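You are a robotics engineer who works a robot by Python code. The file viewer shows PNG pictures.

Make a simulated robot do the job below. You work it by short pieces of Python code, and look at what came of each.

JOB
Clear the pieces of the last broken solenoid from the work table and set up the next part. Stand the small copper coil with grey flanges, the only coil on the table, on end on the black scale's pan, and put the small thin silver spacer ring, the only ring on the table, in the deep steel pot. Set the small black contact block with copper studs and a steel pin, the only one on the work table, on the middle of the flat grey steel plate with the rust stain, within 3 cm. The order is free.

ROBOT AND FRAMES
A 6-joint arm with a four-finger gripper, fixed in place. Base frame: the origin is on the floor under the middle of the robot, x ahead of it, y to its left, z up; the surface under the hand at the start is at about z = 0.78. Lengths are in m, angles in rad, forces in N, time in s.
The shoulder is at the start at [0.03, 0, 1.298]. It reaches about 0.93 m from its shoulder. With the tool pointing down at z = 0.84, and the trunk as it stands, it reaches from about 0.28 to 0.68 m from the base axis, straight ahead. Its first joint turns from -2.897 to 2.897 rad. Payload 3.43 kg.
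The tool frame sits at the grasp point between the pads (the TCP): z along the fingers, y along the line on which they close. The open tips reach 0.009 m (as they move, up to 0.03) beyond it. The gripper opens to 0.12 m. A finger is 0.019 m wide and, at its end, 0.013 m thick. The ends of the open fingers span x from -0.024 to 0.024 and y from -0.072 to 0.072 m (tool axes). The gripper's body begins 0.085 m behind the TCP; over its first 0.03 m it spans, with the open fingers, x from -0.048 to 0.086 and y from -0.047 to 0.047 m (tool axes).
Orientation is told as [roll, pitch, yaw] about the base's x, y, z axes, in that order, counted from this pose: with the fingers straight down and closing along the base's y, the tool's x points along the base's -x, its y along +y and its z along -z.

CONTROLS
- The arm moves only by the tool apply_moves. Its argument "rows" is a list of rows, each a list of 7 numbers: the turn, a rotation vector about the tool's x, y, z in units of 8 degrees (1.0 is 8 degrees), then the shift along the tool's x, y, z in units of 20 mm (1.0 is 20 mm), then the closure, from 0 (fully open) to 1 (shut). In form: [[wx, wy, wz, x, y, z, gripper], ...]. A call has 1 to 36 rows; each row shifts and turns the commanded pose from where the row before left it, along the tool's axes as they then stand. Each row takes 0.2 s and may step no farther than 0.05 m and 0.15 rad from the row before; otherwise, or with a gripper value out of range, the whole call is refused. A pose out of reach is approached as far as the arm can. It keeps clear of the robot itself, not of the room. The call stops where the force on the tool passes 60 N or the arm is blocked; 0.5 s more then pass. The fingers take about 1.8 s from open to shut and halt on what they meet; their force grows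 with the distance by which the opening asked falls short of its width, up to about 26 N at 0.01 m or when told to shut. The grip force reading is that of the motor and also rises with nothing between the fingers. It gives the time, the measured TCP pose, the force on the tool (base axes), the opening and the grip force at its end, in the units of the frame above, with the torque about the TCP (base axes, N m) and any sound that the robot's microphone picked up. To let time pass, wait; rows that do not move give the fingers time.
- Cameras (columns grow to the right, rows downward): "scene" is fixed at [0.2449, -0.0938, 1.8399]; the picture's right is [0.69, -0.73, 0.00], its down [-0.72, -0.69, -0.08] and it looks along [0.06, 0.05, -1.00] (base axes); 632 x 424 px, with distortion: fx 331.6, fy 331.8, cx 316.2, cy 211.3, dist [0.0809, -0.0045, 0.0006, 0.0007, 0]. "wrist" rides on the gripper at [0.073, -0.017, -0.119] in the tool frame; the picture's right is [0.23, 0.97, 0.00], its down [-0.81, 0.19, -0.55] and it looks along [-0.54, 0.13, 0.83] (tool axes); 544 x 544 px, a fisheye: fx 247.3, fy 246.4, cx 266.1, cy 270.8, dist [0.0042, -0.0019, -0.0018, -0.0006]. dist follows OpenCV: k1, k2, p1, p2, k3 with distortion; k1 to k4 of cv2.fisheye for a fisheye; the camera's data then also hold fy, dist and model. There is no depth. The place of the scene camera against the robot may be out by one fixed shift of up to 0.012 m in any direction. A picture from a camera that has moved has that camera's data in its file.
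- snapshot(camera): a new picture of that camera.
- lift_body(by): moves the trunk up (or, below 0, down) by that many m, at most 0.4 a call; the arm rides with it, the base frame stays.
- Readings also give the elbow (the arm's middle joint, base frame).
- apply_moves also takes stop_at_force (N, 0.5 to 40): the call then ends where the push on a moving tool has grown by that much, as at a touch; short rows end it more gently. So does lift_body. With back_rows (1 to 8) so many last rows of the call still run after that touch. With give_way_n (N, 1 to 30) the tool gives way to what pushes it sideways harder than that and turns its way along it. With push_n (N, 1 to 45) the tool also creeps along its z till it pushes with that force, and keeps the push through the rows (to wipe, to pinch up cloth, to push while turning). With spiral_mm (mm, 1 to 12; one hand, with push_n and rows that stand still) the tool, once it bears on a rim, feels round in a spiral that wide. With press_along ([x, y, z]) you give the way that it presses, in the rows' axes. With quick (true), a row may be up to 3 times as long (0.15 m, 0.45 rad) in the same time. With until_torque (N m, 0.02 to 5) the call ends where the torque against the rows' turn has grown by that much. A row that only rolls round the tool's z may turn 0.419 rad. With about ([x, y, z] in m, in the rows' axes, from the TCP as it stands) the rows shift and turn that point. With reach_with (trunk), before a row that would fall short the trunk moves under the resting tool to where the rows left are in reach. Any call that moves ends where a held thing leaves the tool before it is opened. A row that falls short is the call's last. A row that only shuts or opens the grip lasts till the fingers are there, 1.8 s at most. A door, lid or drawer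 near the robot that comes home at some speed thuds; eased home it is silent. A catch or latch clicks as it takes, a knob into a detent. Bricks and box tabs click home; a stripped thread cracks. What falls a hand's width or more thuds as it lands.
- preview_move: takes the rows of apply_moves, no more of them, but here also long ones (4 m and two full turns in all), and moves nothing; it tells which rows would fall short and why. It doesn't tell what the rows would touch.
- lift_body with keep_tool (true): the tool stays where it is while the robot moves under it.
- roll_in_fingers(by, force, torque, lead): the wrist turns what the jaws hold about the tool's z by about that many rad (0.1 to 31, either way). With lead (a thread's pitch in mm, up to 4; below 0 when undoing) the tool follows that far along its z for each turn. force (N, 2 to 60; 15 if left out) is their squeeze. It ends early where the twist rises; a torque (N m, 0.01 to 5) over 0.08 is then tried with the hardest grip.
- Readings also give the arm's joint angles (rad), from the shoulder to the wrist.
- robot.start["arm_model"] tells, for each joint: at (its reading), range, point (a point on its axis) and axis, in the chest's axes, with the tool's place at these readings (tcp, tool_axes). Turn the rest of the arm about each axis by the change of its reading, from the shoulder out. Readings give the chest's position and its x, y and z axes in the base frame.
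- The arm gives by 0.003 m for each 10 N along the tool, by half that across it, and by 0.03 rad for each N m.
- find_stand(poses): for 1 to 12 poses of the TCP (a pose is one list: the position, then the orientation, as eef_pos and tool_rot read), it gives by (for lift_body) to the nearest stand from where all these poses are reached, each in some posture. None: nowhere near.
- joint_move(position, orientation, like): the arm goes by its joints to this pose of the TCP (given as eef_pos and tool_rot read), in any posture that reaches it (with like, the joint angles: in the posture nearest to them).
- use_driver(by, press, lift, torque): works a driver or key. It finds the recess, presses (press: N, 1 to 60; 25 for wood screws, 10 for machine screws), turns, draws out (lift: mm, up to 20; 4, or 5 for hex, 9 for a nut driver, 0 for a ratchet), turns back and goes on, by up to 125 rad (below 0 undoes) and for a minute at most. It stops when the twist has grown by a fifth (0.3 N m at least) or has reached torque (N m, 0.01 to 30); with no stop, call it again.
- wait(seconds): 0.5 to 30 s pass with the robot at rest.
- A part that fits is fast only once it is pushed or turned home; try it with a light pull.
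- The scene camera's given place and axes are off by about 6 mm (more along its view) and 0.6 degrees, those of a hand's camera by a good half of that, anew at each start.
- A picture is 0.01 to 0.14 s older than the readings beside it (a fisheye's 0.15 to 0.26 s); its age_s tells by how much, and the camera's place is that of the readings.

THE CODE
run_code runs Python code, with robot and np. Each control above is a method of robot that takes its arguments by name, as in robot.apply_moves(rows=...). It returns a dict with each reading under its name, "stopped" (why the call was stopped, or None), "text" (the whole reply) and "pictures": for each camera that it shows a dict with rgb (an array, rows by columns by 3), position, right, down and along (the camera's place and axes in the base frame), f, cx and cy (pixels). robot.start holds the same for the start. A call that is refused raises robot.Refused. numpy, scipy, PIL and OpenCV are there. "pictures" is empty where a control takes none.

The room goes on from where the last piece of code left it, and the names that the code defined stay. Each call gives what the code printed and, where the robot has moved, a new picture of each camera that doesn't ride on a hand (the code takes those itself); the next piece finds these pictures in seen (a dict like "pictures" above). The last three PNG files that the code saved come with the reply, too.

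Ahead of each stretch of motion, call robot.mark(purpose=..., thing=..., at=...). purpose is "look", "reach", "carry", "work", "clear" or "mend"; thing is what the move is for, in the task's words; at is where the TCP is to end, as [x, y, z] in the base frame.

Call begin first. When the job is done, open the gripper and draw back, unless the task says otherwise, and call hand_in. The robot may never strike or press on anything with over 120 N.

Request:
begin()

```text
The code runs in /workdir/runs/start0.
time: 0.0
eef_pos: [0.4274, 0.2761, 1.1263]
tool_rot: [0.001, -0.001, 0.0]
contact_force: [0.6, -0.5, 0.1]
moment: [0.01, -0.03, 0.05]
opening: 0.1196
finger_force: 0.0
joint angles: [-0.609, 0.572, 0.0, 1.768, 0.0, 0.799, 0.609]
elbow: [0.2129, 0.126, 1.5732]
trunk travel left (down, up): [-0.209, 0.231]
chest position: [0.0002, 0.0001, 1.2971]
chest axes: [[1.0, -0.0004, 0.0], [0.0004, 1.0, 0.0], [0.0, 0.0, 1.0]]
at 0 s; pictures: scene
```

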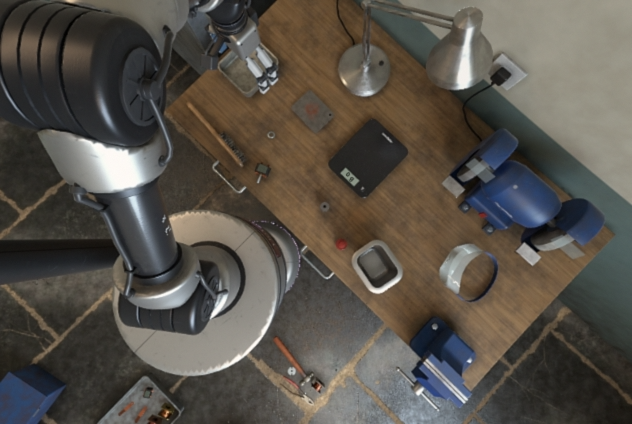

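```python
from PIL import Image
import cv2
print(robot.start.keys())
print(robot.start['arm_model'])
s=robot.snapshot(camera='scene'); w=robot.snapshot(camera='wrist')
S=s['pictures']['scene']; W=w['pictures']['wrist']
for P in (S,W): print({k:v for k,v in P.items() if k!='rgb'})
Image.fromarray(S['rgb']).resize((1896,1272),Image.LANCZOS).save('s.png')
Image.fromarray(S['rgb'][40:310,170:440]).resize((1350,1350),Image.BICUBIC).save('s2.png')
Image.fromarray(W['rgb']).resize((1088,1088),Image.LANCZOS).save('w.png')
```

```text
dict_keys(['stopped', 'text', 'time', 'eef_pos', 'tool_rot', 'contact_force', 'moment', 'opening', 'finger_force', 'joint angles', 'elbow', 'trunk travel left (down, up)', 'chest position', 'chest axes', 'pictures', 'arm_model'])
{'at': [-0.60947, 0.57282, 0.0, 1.76872, 0.0, 0.80006, 0.60982], 'range': [[-2.86234, 2.86234], [-1.46608, 2.05949], [0.0, 0.0], [0.03491, 2.56563], [-2.86234, 2.86234], [-2.00713, 2.00713], [-3.00197, 3.00197]], 'point': [[0.03, 0.0, -0.1637], [0.03, 0.0, 0.0], [0.0771, 0.0329, 0.0891], [0.2127, 0.1275, 0.2771], [0.2952, 0.1852, 0.2309], [0.4258, 0.2763, 0.0762], [0.4258, 0.2763, 0.0062]], 'axis': [[0.0, 0.0, -1.0], [-0.5724, 0.82, 0.0], [0.0, 0.0, 0.0], [-0.5724, 0.82, 0.0], [0.5882, 0.4106, -0.6967], [-0.5725, 0.8199, -0.0001], [0.0, -0.0001, -1.0]], 'slides': [False, False, False, False, False, False, False], 'tcp': [0.4258, 0.2763, -0.1718], 'tool_axes': [[-1.0, 0.0003, 0.0], [0.0003, 1.0, -0.0001], [0.0, -0.0001, -1.0]]}
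{'position': array([ 0.2449, -0.0938,  1.8399]), 'right': array([ 0.6877, -0.726 ,  0.    ]), 'down': array([-0.7237, -0.6856, -0.079 ]), 'along': array([ 0.0573,  0.0543, -0.9969]), 'f': 331.6, 'cx': 316.2, 'cy': 211.3, 'fy': 331.8, 'dist': array([ 0.0809, -0.0045,  0.0006,  0.0007,  0.    ]), 'model': 'radial', 'age_s': 0.051}
{'position': array([0.3526, 0.2577, 1.245 ]), 'right': array([-0.2305,  0.9731, -0.0011]), 'down': array([0.8105, 0.1926, 0.5532]), 'along': array([ 0.5385,  0.1266, -0.833 ]), 'f': 247.3, 'cx': 266.1, 'cy': 270.8, 'fy': 246.4, 'dist': array([ 0.0042, -0.0019, -0.0018, -0.0006]), 'model': 'fisheye', 'age_s': 0.175}
at 0 s; pictures: s.png, s2.png, w.png
```

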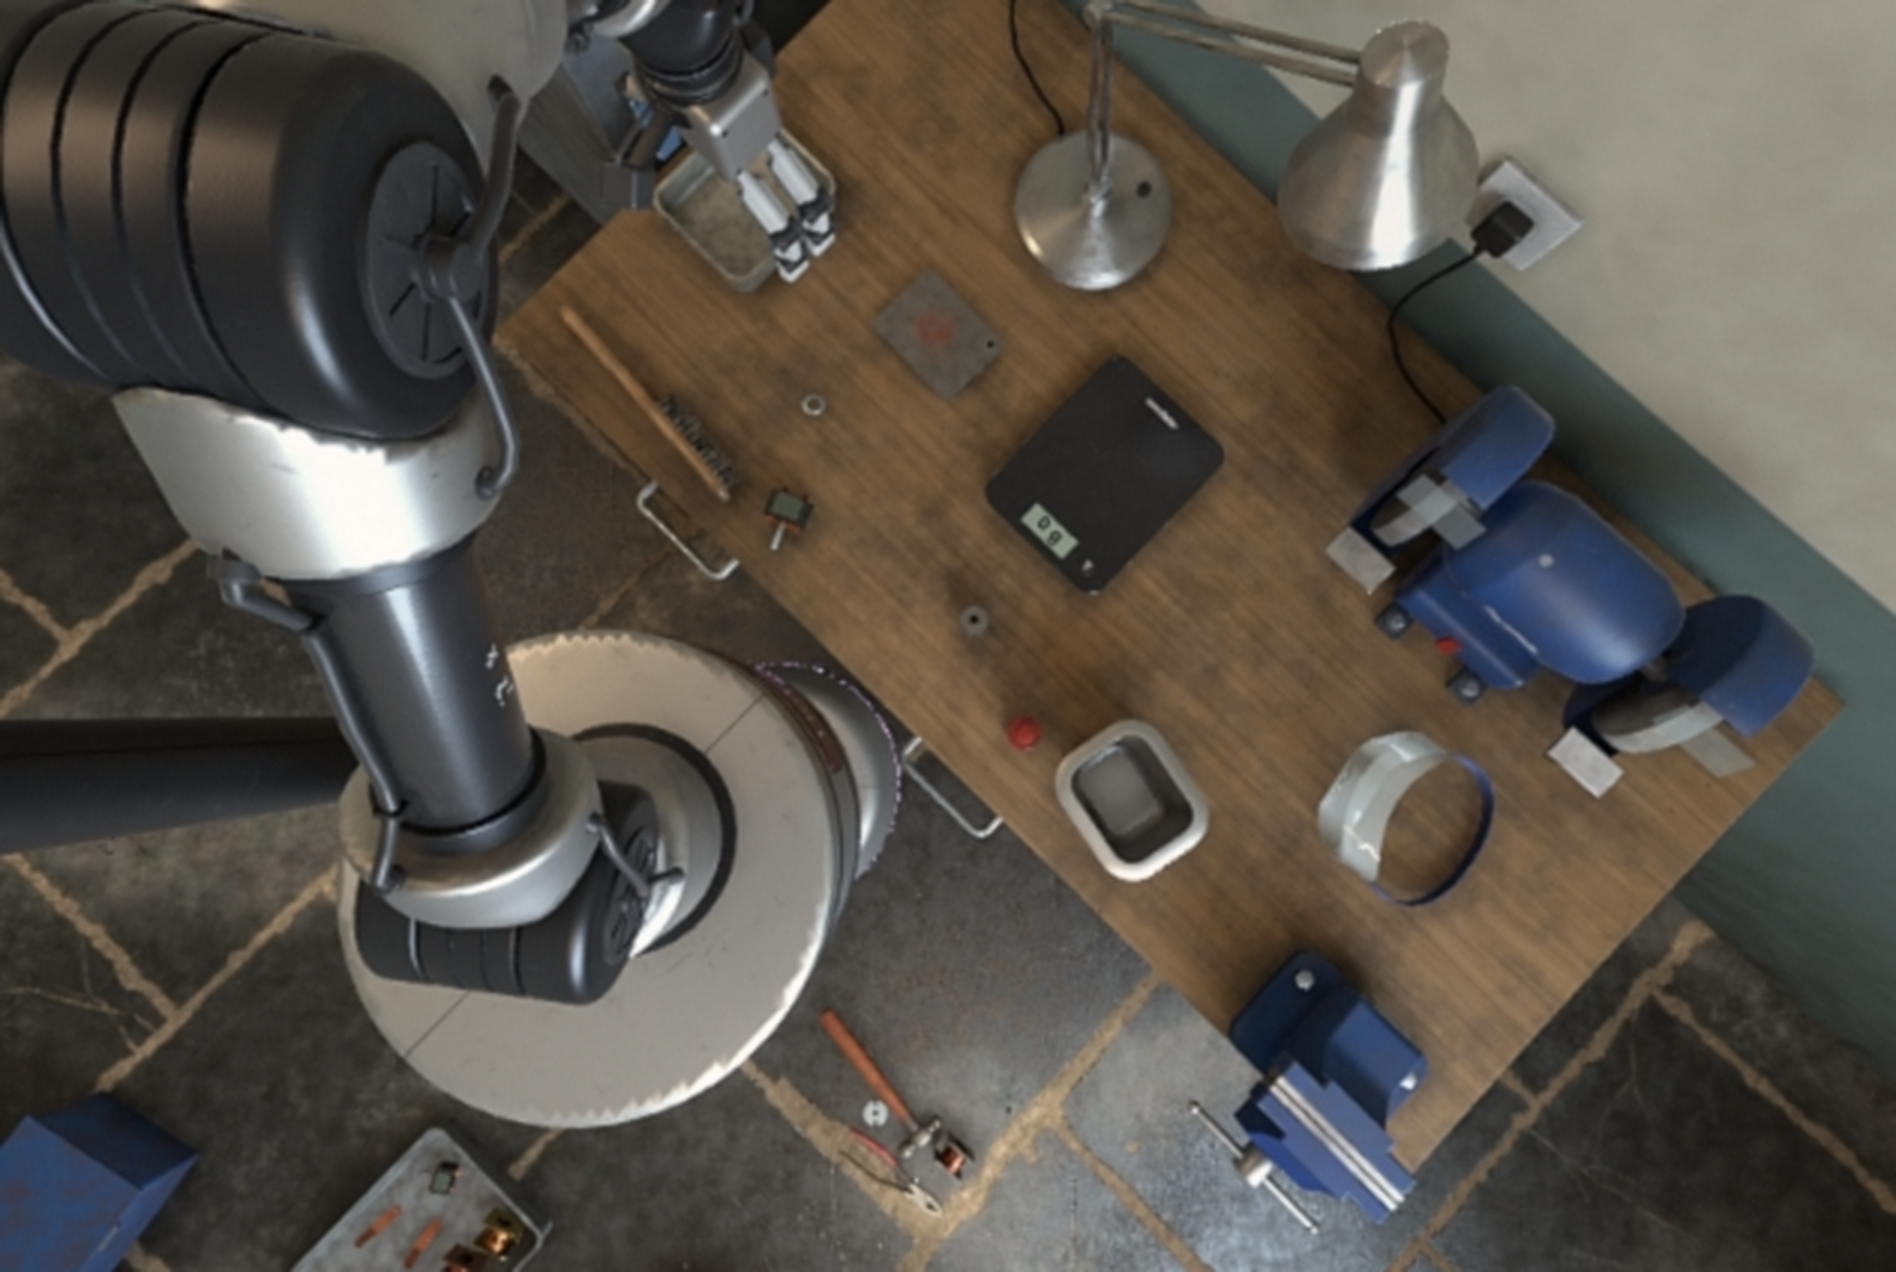

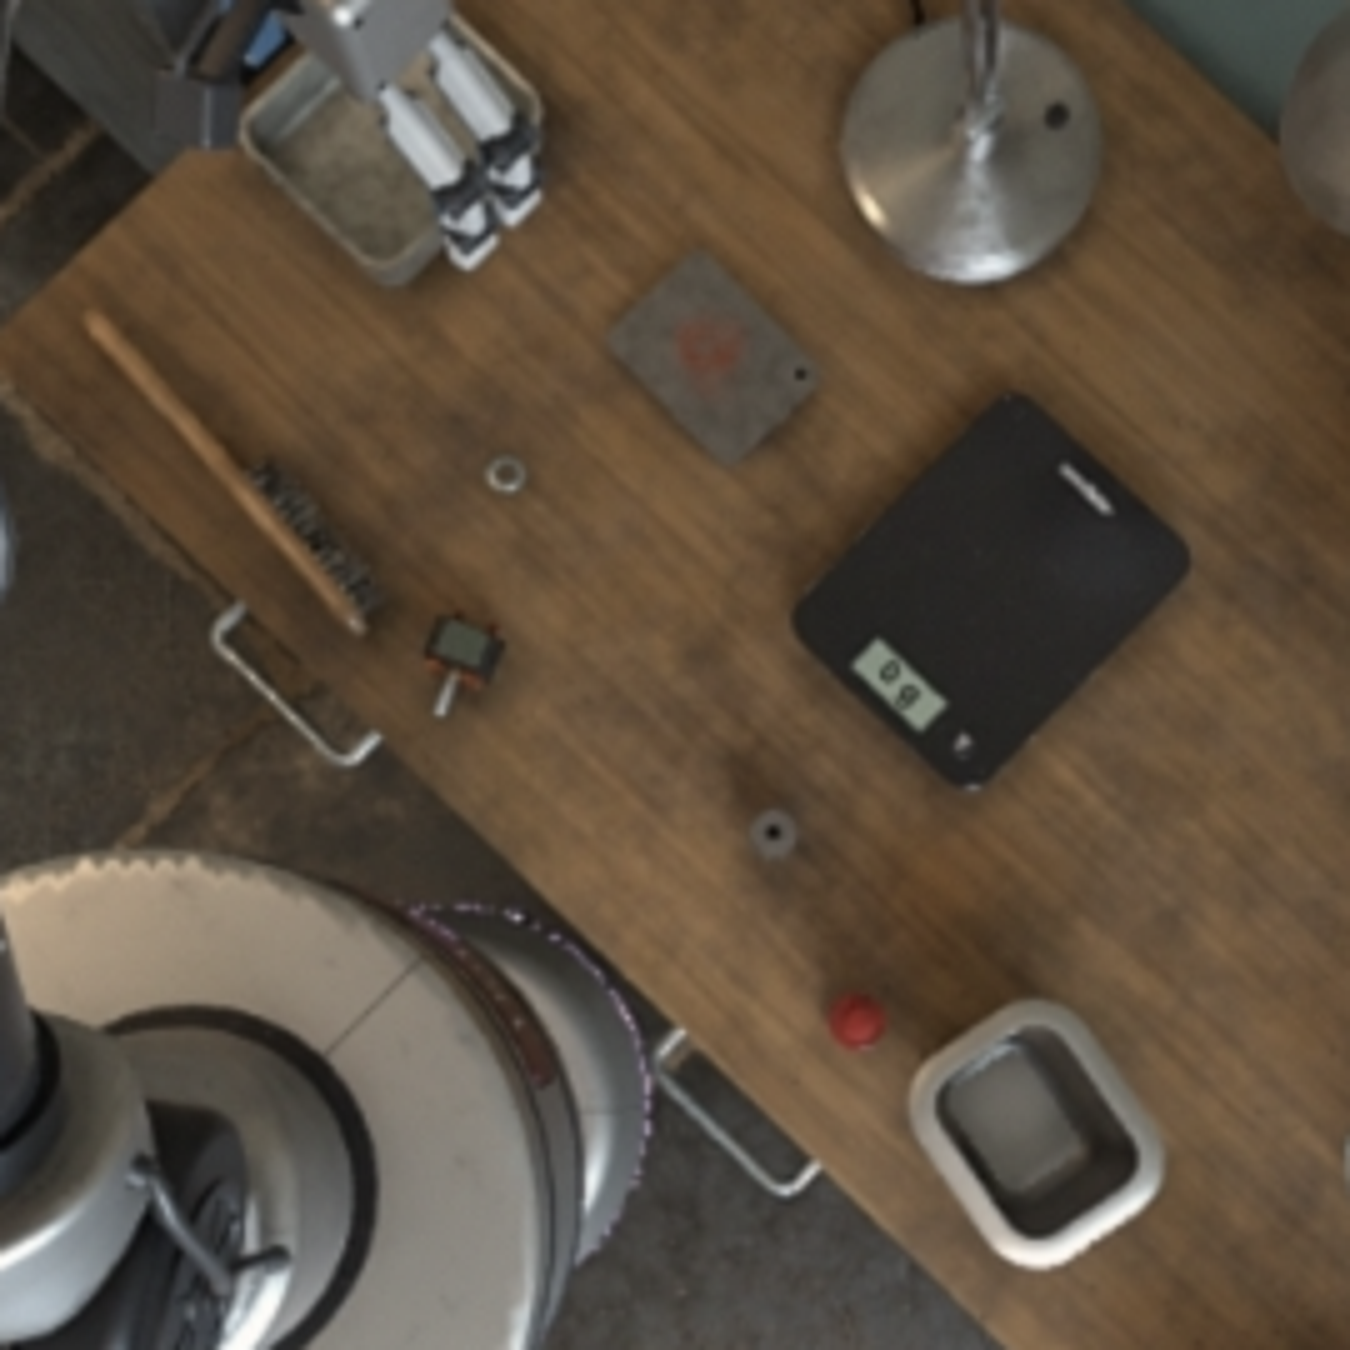

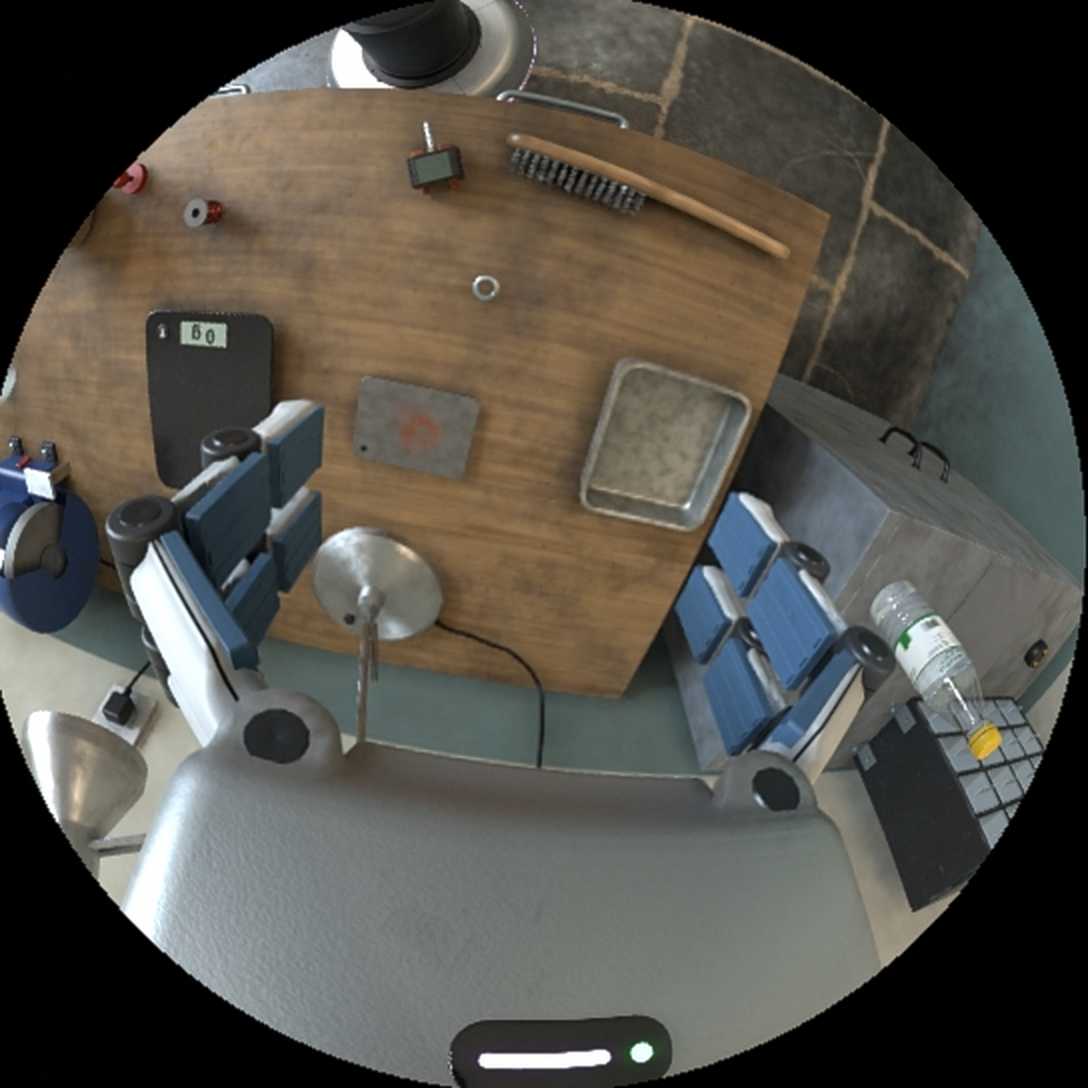

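```python
from scipy.spatial.transform import Rotation as Rot
def KR(P):
    K=np.array([[P['f'],0,P['cx']],[0,P['fy'],P['cy']],[0,0,1.]])
    R=np.array([P['right'],P['down'],P['along']]).T
    return K,R
def ray(P,uv):
    K,R=KR(P); p=np.array(uv,float).reshape(-1,1,2)
    if P['model']=='fisheye': n=cv2.fisheye.undistortPoints(p,K,np.array(P['dist'],float))
    else: n=cv2.undistortPoints(p,K,np.array(P['dist'],float))
    n=n.reshape(-1,2); d=np.c_[n,np.ones(len(n))]@R.T
    return np.squeeze(d/np.linalg.norm(d,axis=1,keepdims=True))
def onz(P,uv,z):
    d=np.atleast_2d(ray(P,uv)); o=np.array(P['position'])
    return np.squeeze(o+d*((z-o[2])/d[:,2:3]))
def proj(P,X):
    K,R=KR(P); X=np.array(X,float).reshape(-1,3); c=(X-P['position'])@R
    if P['model']=='fisheye':
        r=np.hypot(c[:,0],c[:,1])+1e-12; th=np.arctan2(r,c[:,2]); k=P['dist']
        td=th*(1+k[0]*th**2+k[1]*th**4+k[2]*th**6+k[3]*th**8)
        return np.squeeze(np.c_[K[0,0]*td*c[:,0]/r+K[0,2],K[1,1]*td*c[:,1]/r+K[1,2]])
    x=c[:,0]/c[:,2]; y=c[:,1]/c[:,2]; k1,k2,p1,p2,k3=P['dist']; r2=x*x+y*y; m=1+k1*r2+k2*r2*r2+k3*r2**3
    return np.squeeze(np.c_[K[0,0]*(x*m+2*p1*x*y+p2*(r2+2*x*x))+K[0,2],K[1,1]*(y*m+p1*(r2+2*y*y)+2*p2*x*y)+K[1,2]])
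def tri(obs):
    A=np.zeros((3,3)); b=np.zeros(3)
    for P,uv in obs:
        d=ray(P,uv); M=np.eye(3)-np.outer(d,d); A+=M; b+=M@P['position']
    X=np.linalg.solve(A,b)
    return X,[float(np.linalg.norm(np.cross(X-P['position'],ray(P,uv)))) for P,uv in obs]
def ortho(P,c,z,half=0.05,n=600,grid=0.01):
    # up=+x, left=+y
    t=np.linspace(half,-half,n); X,Y=np.meshgrid(c[0]+t,c[1]+t,indexing='ij')
    uv=proj(P,np.c_[X.ravel(),Y.ravel(),np.full(n*n,z)]).astype(np.float32).reshape(n,n,2)
    im=cv2.remap(P['rgb'],uv[...,0],uv[...,1],cv2.INTER_CUBIC).copy()
    if grid:
        ov=im.copy()
        for ax in (0,1):
            for g in np.arange(np.ceil((c[ax]-half)/grid),np.floor((c[ax]+half)/grid)+1)*grid:
                k=int(round((c[ax]+half-g)/(2*half)*(n-1)))
                if ax==0: cv2.line(ov,(0,k),(n,k),(0,255,255),1)
                else: cv2.line(ov,(k,0),(k,n),(0,255,255),1)
        im=cv2.addWeighted(ov,0.25,im,0.75,0)
        for ax in (0,1):
            for g in np.arange(np.ceil((c[ax]-half)/grid),np.floor((c[ax]+half)/grid)+1)*grid:
                k=int(round((c[ax]+half-g)/(2*half)*(n-1)))
                cv2.putText(im,'%.2f'%g,(0,k-2) if ax==0 else (k-14,12),0,0.38,(255,255,0),1)
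    return im
def crop(P,uv,h=30,n=600):
    u,v=uv; t=np.linspace(-h,h,n).astype(np.float32); U,V=np.meshgrid(u+t,v+t)
    return cv2.remap(P['rgb'],U.astype(np.float32),V.astype(np.float32),cv2.INTER_CUBIC)
def save(name,*rows):
    Image.fromarray(np.vstack([np.hstack(r) for r in rows])).save(name)
np.set_printoptions(precision=4,suppress=True)
s2=lambda u,v:(170+(u+.5)/5-.5,40+(v+.5)/5-.5)
w2=lambda u,v:((u+.5)/2-.5,(v+.5)/2-.5)
for n,a,b in [('ring',(505,474),(485.5,287)),('block',(464,646),(435,166)),('coil',(773,832),(196,212)),('hole',(800,374),(363.5,448)),('pin',(441,712),(426,124)),('disp',(898,685),(203,334)),('pl1',(607,343),(480,399)),('pl2',(700,248),(464,479)),('pl3',(731,468),(363,375)),('lampbtn',(1056,115),(349,619))]:
    print(n,tri([(S,s2(*a)),(W,w2(*b))]),onz(S,s2(*a),0.78),onz(W,w2(*b),0.78))
save('o.png',[ortho(S,(0.5,0.05),0.78,0.45,900,0.05),ortho(W,(0.5,0.05),0.78,0.45,900,0.05)])
save('c.png',[crop(W,w2(435,160),25,500),crop(W,w2(485,287),25,500),crop(W,w2(200,212),25,500)],[crop(S,s2(464,660),18,500),crop(W,w2(135,180),25,500),crop(S,s2(1030,1130),35,500)])
S0,W0=S,W
```

```text
ring (array([0.3839, 0.2273, 0.8304]), [0.004845721637038011, 0.004845721637038014]) [0.3858 0.2438 0.78  ] [0.3931 0.223  0.78  ]
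block (array([0.2897, 0.1682, 0.8346]), [0.0059863399802574345, 0.0059863399802574805]) [0.2862 0.1847 0.78  ] [0.2877 0.1541 0.78  ]
coil (array([ 0.3369, -0.0467,  0.8409]), [0.006326250264519244, 0.006326250264519247]) [ 0.3359 -0.043   0.78  ] [ 0.3417 -0.094   0.78  ]
hole (array([0.554 , 0.1404, 0.8257]), [0.0021193880138191696, 0.002119388013819189]) [0.5658 0.1501 0.78  ] [0.5785 0.1282 0.78  ]
pin (array([0.2514, 0.1513, 0.8259]), [0.006929119214289619, 0.006929119214289619]) [0.2452 0.1655 0.78  ] [0.2475 0.1367 0.78  ]
disp (array([ 0.4566, -0.0383,  0.8283]), [0.005791922724400298, 0.005791922724400269]) [ 0.4606 -0.0362  0.78  ] [ 0.4754 -0.073   0.78  ]
pl1 (array([0.4853, 0.2412, 0.8254]), [0.001980476526912809, 0.001980476526912868]) [0.494  0.2556 0.78  ] [0.502  0.2399 0.78  ]
pl2 (array([0.5684, 0.2409, 0.8241]), [0.0010182979775366738, 0.001018297977536727]) [0.5814 0.2549 0.78  ] [0.5921 0.2396 0.78  ]
pl3 (array([0.4834, 0.1319, 0.8201]), [0.0028345802501907585, 0.00283458025019084]) [0.4899 0.1401 0.78  ] [0.499  0.1202 0.78  ]
lampbtn (array([0.7756, 0.1336, 0.8338]), [7.44815398077678e-05, 7.448153980769568e-05]) [0.8039 0.1457 0.78  ] [0.831  0.1174 0.78  ]
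at 0 s; pictures: o.png, c.png
```

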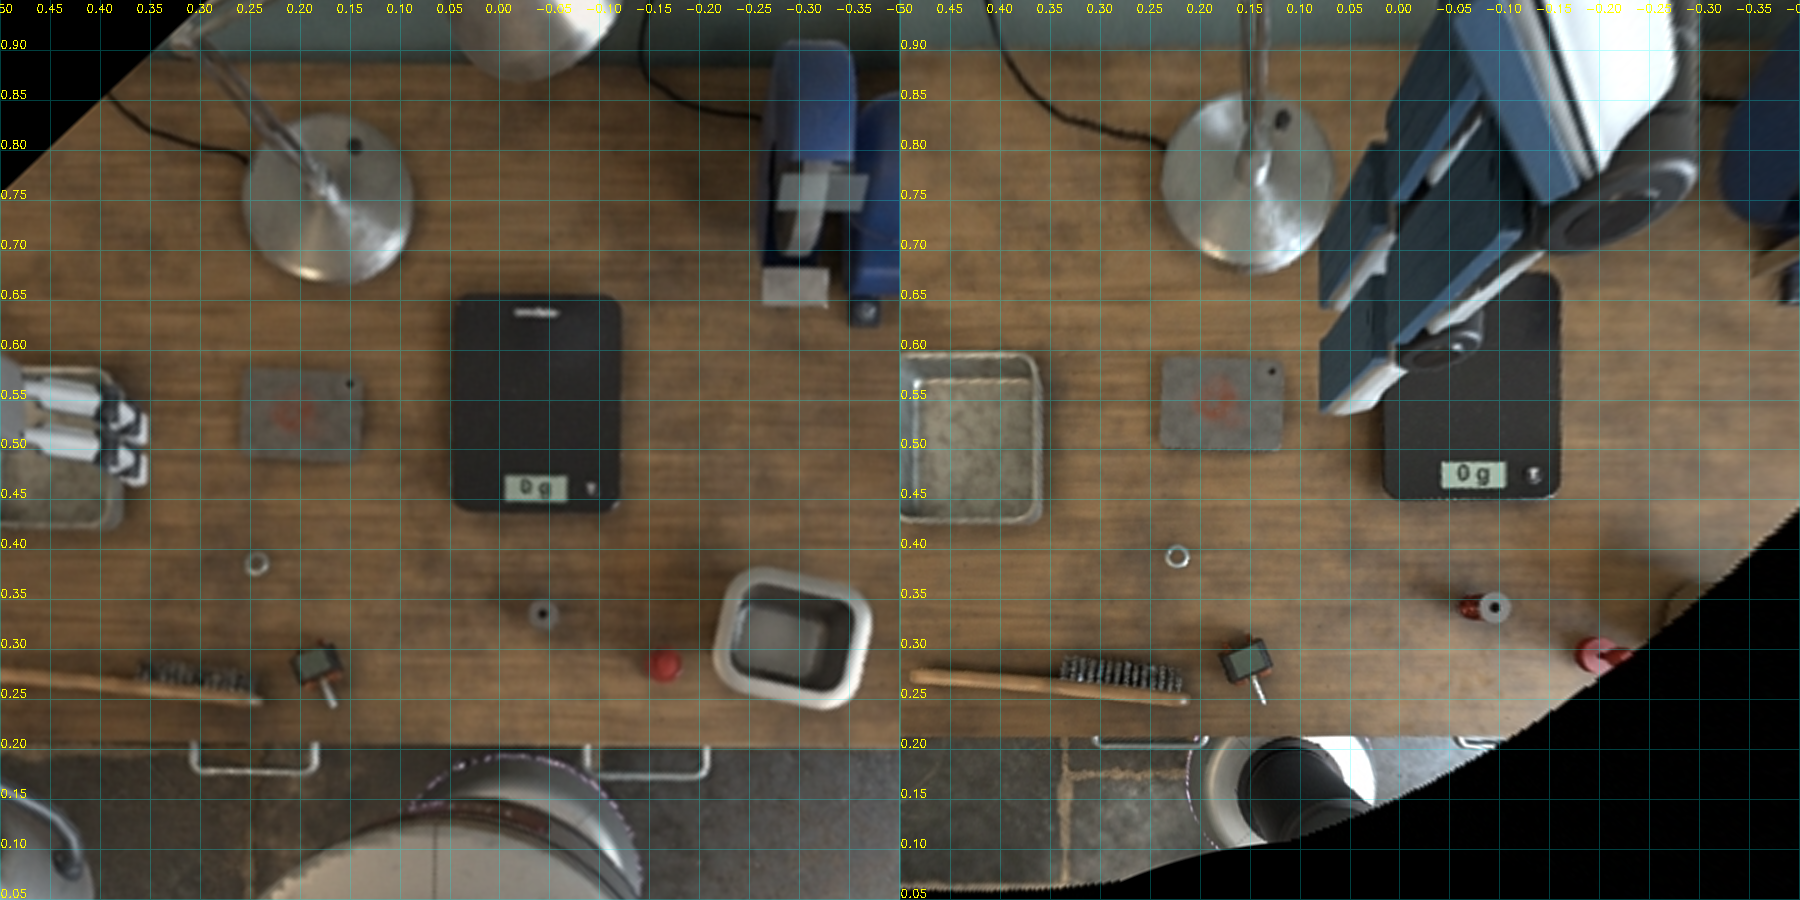

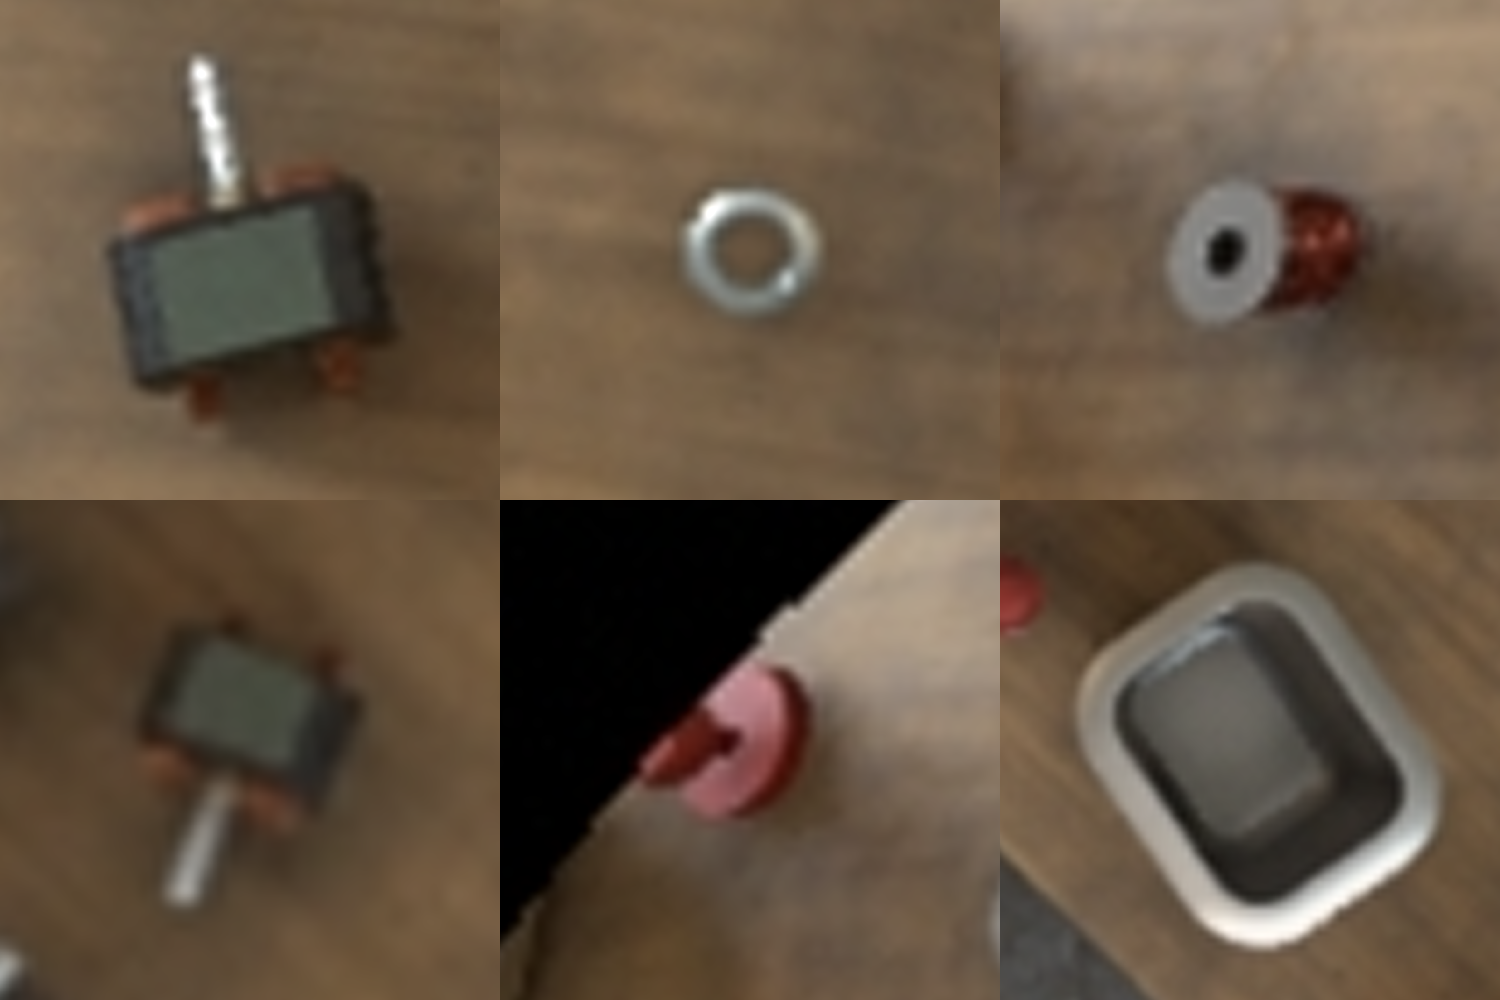

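```python
R0=np.diag([-1.,1,-1])
def Rof(rpy): return Rot.from_euler('xyz',rpy).as_matrix()@R0
last=dict(robot.start)
def cl(op): return float(np.clip(1-op/0.12,0,1))
cur={'p':np.array(last['eef_pos'],float),'r':np.array(last['tool_rot'],float),'g':0.0}
def rows_from(poses,p=None,r=None):
    p=cur['p'].copy() if p is None else np.array(p); R=Rof(cur['r'] if r is None else r); out=[]
    for q,rpy,g in poses:
        R2=Rof(rpy); d=R.T@(np.array(q)-p); w=Rot.from_matrix(R.T@R2).as_rotvec()
        out.append([*map(float,w/np.radians(8)),*map(float,d/0.02),float(g)]); p=np.array(q); R=R2
    return out
def path(pts,rpy,g=None,step=0.035,rad=0.04,gspan=(0,0.8),rspan=(0,1),nmin=2):
    # rounded polyline from the present pose, eased
    P=[cur['p']]+[np.array(x,float) for x in pts]; D=[P[0]]
    for i in range(1,len(P)-1):
        a,b,c=P[i-1],P[i],P[i+1]; la=np.linalg.norm(a-b); lc=np.linalg.norm(c-b)
        A=b+(a-b)/la*min(rad,la*(0.6 if i==1 else 0.5)); C=b+(c-b)/lc*min(rad,lc*(0.6 if i==len(P)-2 else 0.5))
        for t in np.linspace(0,1,15): D.append((1-t)**2*A+2*t*(1-t)*b+t*t*C)
    D.append(P[-1]); D=np.array(D); s=np.r_[0,np.cumsum(np.linalg.norm(np.diff(D,axis=0),axis=1))]
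    rpy=np.array(rpy,float); ang=np.linalg.norm(rpy-cur['r'])/(rspan[1]-rspan[0])
    n=nmin
    while True:
        v=np.minimum(1,np.minimum(np.arange(1,n+1),np.arange(n,0,-1))/2.5); v=v/v.sum()
        if v.max()*s[-1]<=step and v.max()*ang<=0.12: break
        n+=1
    u=np.cumsum(v); g=cur['g'] if g is None else g; out=[]
    for k,x in enumerate(u):
        q=np.array([np.interp(x*s[-1],s,D[:,j]) for j in range(3)])
        fr=np.clip((x-rspan[0])/(rspan[1]-rspan[0]),0,1); fg=np.clip(((k+1)/n-gspan[0])/(gspan[1]-gspan[0]),0,1)
        out.append((q,cur['r']+(rpy-cur['r'])*fr,cur['g']+(g-cur['g'])*fg))
    return out
def run(poses,**kw):
    global last
    last=robot.apply_moves(rows=rows_from(poses),**kw)
    cur['p']=np.array(last['eef_pos'],float); cur['r']=np.array(last['tool_rot'],float); cur['g']=poses[-1][2]
    print(last['text']); return last
def wr(): return robot.snapshot(camera='wrist')['pictures']['wrist']
def sc(): return robot.snapshot(camera='scene')['pictures']['scene']
save('o.png',[ortho(W0,(0.29,0.18),0.80,0.07,700),ortho(S0,(0.285,0.2),0.80,0.07,700)])
ps=path([(0.29,0.16,0.88)],(0,0,0.33),cl(0.072))
print(len(ps),robot.preview_move(rows=rows_from(ps+[((0.29,0.16,0.81),(0,0,0.33),0.4)]))['text'])
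print(robot.find_stand(poses=[[0.29,0.16,0.81,0,0,0.33],[0.545,0.18,0.81,0,0,0.33],[0.39,0.22,0.81,0,0,0],[0.31,-0.29,0.98,0,0,0],[0.34,-0.06,0.82,0,0,0],[0.34,0,0.98,0,0,0],[0.56,-0.06,0.84,0,0,0]])['text'])
```

```text
11 every row is in reach
by: -0.2
at 0 s; pictures: scene, o.png
```

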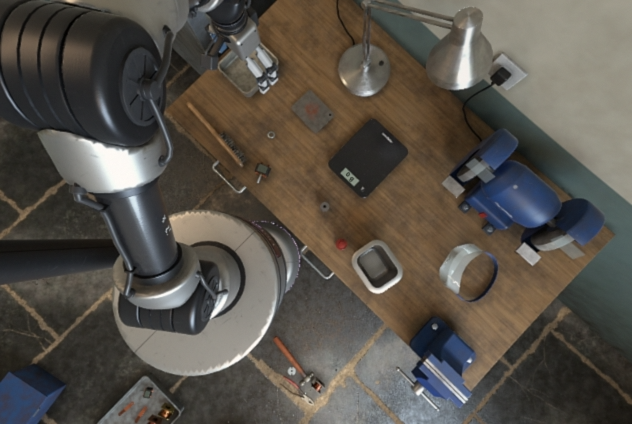

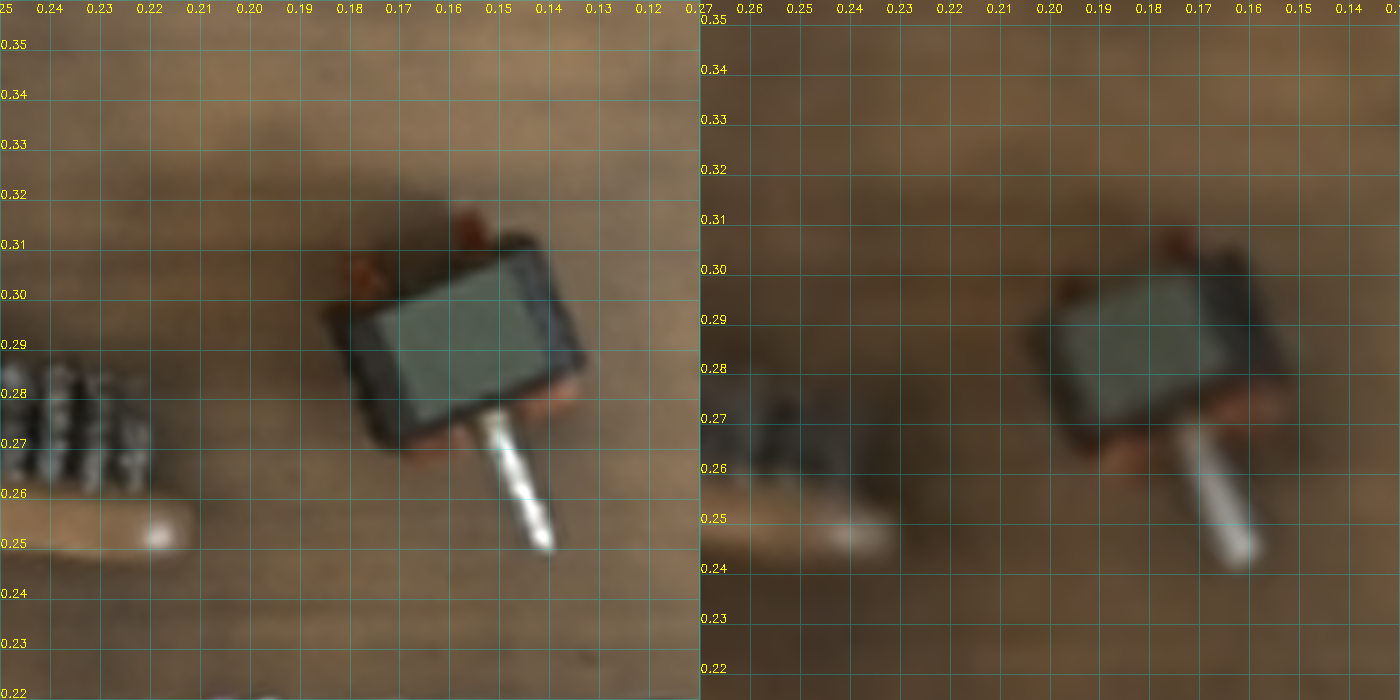

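```python
for p in [[0.29,0.16,0.81,0,0,0.38],[0.545,0.18,0.81,0,0,0.33],[0.39,0.22,0.80,0,0,0],[0.31,-0.29,0.98,0,0,0],[0.31,-0.29,0.85,0,0,0],[0.34,-0.06,0.82,0,0,0],[0.34,-0.06,0.9,0,0,0],[0.34,0,0.98,0,0,0],[0.38,0,0.98,0,0,0],[0.56,-0.06,0.84,0,0,0]]:
    print(p,robot.find_stand(poses=[p])['text'],'|',robot.preview_move(rows=rows_from([(p[:3],p[3:],0.4)]))['text'])
```

```text
[0.29, 0.16, 0.81, 0, 0, 0.38] by: 0.0 | every row is in reach
[0.545, 0.18, 0.81, 0, 0, 0.33] by: -0.2 | every row is in reach
[0.39, 0.22, 0.8, 0, 0, 0] by: 0.0 | every row is in reach
[0.31, -0.29, 0.98, 0, 0, 0] by: 0.0 | every row is in reach
[0.31, -0.29, 0.85, 0, 0, 0] by: 0.0 | every row is in reach
[0.34, -0.06, 0.82, 0, 0, 0] by: 0.0 | every row is in reach
[0.34, -0.06, 0.9, 0, 0, 0] by: 0.0 | every row is in reach
[0.34, 0, 0.98, 0, 0, 0] by: 0.0 | every row is in reach
[0.38, 0, 0.98, 0, 0, 0] by: 0.0 | every row is in reach
[0.56, -0.06, 0.84, 0, 0, 0] by: -0.1 | every row is in reach
at 0 s; pictures: scene
```

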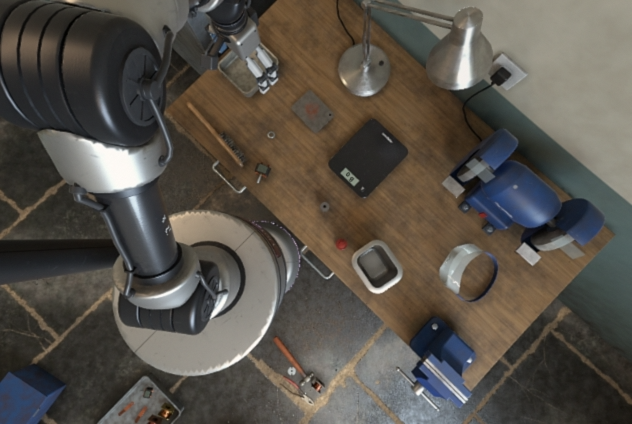

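```python
print('lamp',tri([(S0,(455,64)),(W0,w2(88,755))]),tri([(S0,(468,18)),(W0,w2(85,850))]))
robot.mark(purpose='reach',thing='small black contact block',at=[0.291,0.159,0.81])
run(path([(0.291,0.159,0.93),(0.291,0.159,0.875)],(0,0,0.38),cl(0.068),rad=0.05,step=0.04,rspan=(0,0.9)))
W1=wr()
Image.fromarray(W1['rgb']).resize((1088,1088),Image.LANCZOS).save('w.png')
save('o.png',[ortho(W1,(0.29,0.18),0.80,0.07,700),ortho(W0,(0.29,0.18),0.80,0.07,700)])
```

```text
lamp (array([ 0.7377, -0.0496,  1.1159]), [0.004312365617528971, 0.004312365617529139]) (array([ 0.7574, -0.0153,  1.1996]), [0.0021890334988366044, 0.0021890334988367306])
time: 2.5
eef_pos: [0.2904, 0.1583, 0.8761]
tool_rot: [-0.001, 0.001, 0.376]
contact_force: [-0.7, 0.4, -0.5]
moment: [0.01, -0.03, 0.04]
opening: 0.0684
finger_force: 0.0
joint angles: [-0.546, 1.018, 0.0, 2.286, -0.007, -0.161, 0.178]
elbow: [0.302, 0.166, 1.4507]
joints allow a turn about the tool's z of: [2.793, -3.142]
trunk travel left (down, up): [-0.209, 0.231]
chest position: [0.0003, 0.0001, 1.2971]
chest axes: [[1.0, 0.0, -0.0001], [0.0, 1.0, 0.0], [0.0001, 0.0, 1.0]]
at 2 s; pictures: scene, w.png, o.png
```

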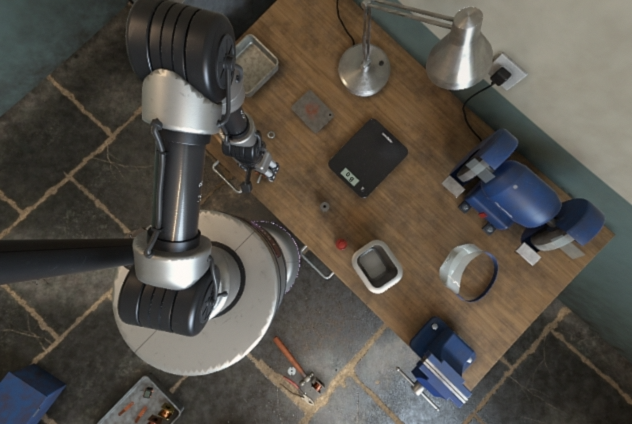

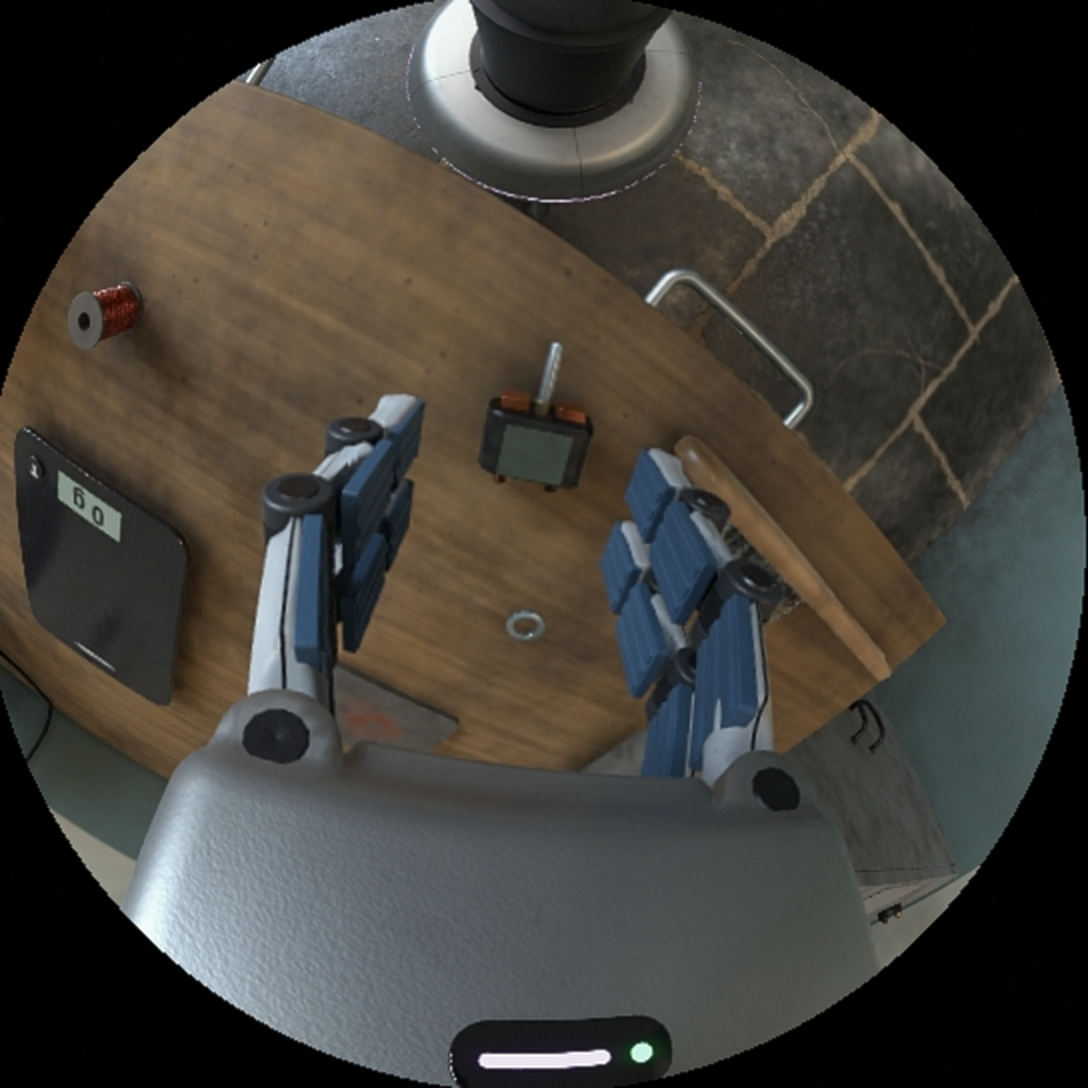

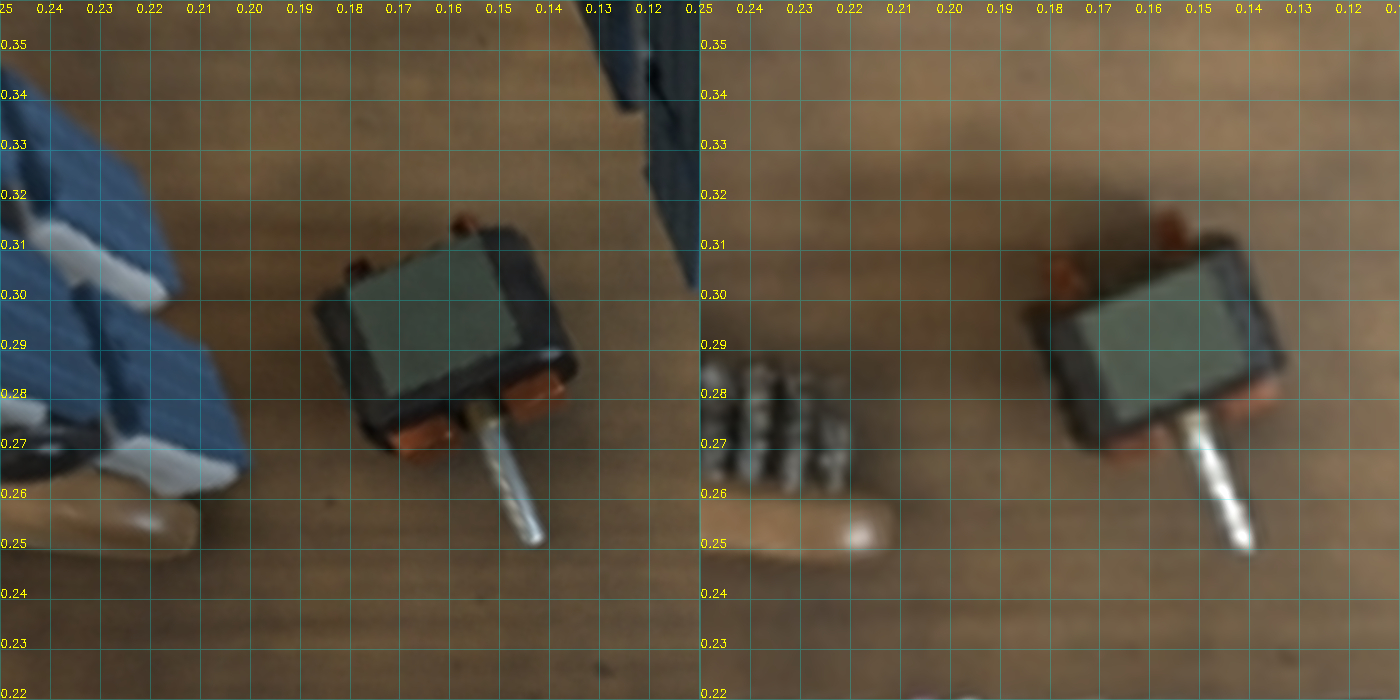

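```python
from scipy.optimize import least_squares
W0['tp']=np.array(robot.start['eef_pos']); W0['tr']=np.array(robot.start['tool_rot'])
W1['tp']=cur['p'].copy(); W1['tr']=cur['r'].copy()
def wr(n=3):
    Ps=[robot.snapshot(camera='wrist')['pictures']['wrist'] for _ in range(n)]
    P=dict(Ps[-1]); P['rgb']=np.mean([p['rgb'] for p in Ps],axis=0).astype(np.uint8); P['tp']=cur['p'].copy(); P['tr']=cur['r'].copy(); return P
W1=wr()
def matches(A,B,c=(0.42,0.15),half=0.35,z=0.78,res=0.001,ps=20,sr=12,thr=0.7):
    n=int(2*half/res)+1; out=[]
    ims=[ortho(P,c,z,half,n,0) for P in (A,B)]
    def wood(im):
        h=cv2.cvtColor(cv2.GaussianBlur(im,(0,0),1),cv2.COLOR_RGB2HSV); return (h[...,0]>8)&(h[...,0]<24)&(h[...,1]>35)&(h[...,2]>40)
    m=wood(ims[0])&wood(ims[1])
    g=[cv2.cvtColor(i,cv2.COLOR_RGB2GRAY).astype(np.float32) for i in ims]; g=[cv2.GaussianBlur(x,(0,0),1.3)-cv2.GaussianBlur(x,(0,0),6) for x in g]
    for i in range(ps+sr,n-ps-sr,ps):
        for j in range(ps+sr,n-ps-sr,ps):
            if c[0]+half-i*res<0.24: continue
            if m[i-ps-8:i+ps+8,j-ps-8:j+ps+8].mean()<0.995: continue
            r=cv2.matchTemplate(g[1][i-ps-sr:i+ps+sr+1,j-ps-sr:j+ps+sr+1],g[0][i-ps:i+ps+1,j-ps:j+ps+1],cv2.TM_CCOEFF_NORMED)
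            a,b=np.unravel_index(r.argmax(),r.shape)
            if r.max()<thr or a in(0,2*sr) or b in (0,2*sr): continue
            da=.5*(r[a-1,b]-r[a+1,b])/(r[a-1,b]-2*r[a,b]+r[a+1,b]); db=.5*(r[a,b-1]-r[a,b+1])/(r[a,b-1]-2*r[a,b]+r[a,b+1])
            X=np.array([c[0]+half-i*res,c[1]+half-j*res,z]); Y=X-np.array([a+da-sr,b+db-sr,0])*res
            out.append((proj(A,X),proj(B,Y)))
    return np.array(out)
def fix(P,x):
    R=Rof(P['tr']); Q=dict(P); D=R@Rot.from_rotvec(x[3:6]).as_matrix()@R.T
    Q['position']=P['position']+R@x[:3]
    for k in('right','down','along'): Q[k]=D@P[k]
    return Q
pairs=[(W0,W1,matches(W0,W1))]; print(len(pairs[0][2]))
def calib():
    def f(x):
        r=[x[:3]/0.002,x[3:6]/0.004,[(x[6]-0.78)/0.006]]
        for A,B,m in pairs:
            if len(m)>1: r.append(((onz(fix(A,x),m[:,0],x[6])-onz(fix(B,x),m[:,1],x[6]))[:,:2]/0.001).ravel())
        return np.concatenate(r)
    o=least_squares(f,np.r_[np.zeros(6),0.78],loss='soft_l1',x_scale=0.001)
    print(o.x,np.sqrt(np.diag(np.linalg.inv(o.jac.T@o.jac))),np.median(np.abs(o.fun))); return o.x
cal=calib()
A,B=fix(W0,cal),fix(W1,cal)
for n,a,b in [('ring',(485.5,287),(525,625.5)),('block',(435,166),(534,453)),('coil',(196,212),(84,321)),('disp',(203,334),(88,506))]:
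    print(n,tri([(A,w2(*a)),(B,w2(*b))]),tri([(W0,w2(*a)),(W1,w2(*b))]))
save('c.png',[crop(W1,(195,235),50,700),crop(W1,(325,265),50,700)],[crop(W0,(145,240),50,700),crop(W0,(365,285),50,700)])
```

```text
81
[ 0.0067  0.0124 -0.0003 -0.0032  0.0011  0.0006  0.7766] [0.0022 0.0023 0.002  0.0014 0.0019 0.004  0.0021] 0.2903017642309491
ring (array([0.3861, 0.2367, 0.7792]), [0.00017560221169972195, 0.00017560221169970802]) (array([0.3926, 0.2235, 0.7854]), [0.00018654769273616613, 0.00018654769273623097])
block (array([0.2839, 0.1724, 0.8017]), [0.0005335849844801522, 0.0005335849844802258]) (array([0.2922, 0.1606, 0.8101]), [0.0003373010454288609, 0.00033730104542887743])
coil (array([ 0.335 , -0.0573,  0.81  ]), [0.0003396394902530183, 0.0003396394902527967]) (array([ 0.3431, -0.0645,  0.8159]), [0.0019160845476246927, 0.001916084547624712])
disp (array([ 0.4639, -0.0485,  0.7947]), [0.0003330033851684463, 0.000333003385168404]) (array([ 0.4699, -0.0562,  0.8007]), [0.0017465656212291192, 0.0017465656212292016])
at 2 s; pictures: c.png
```

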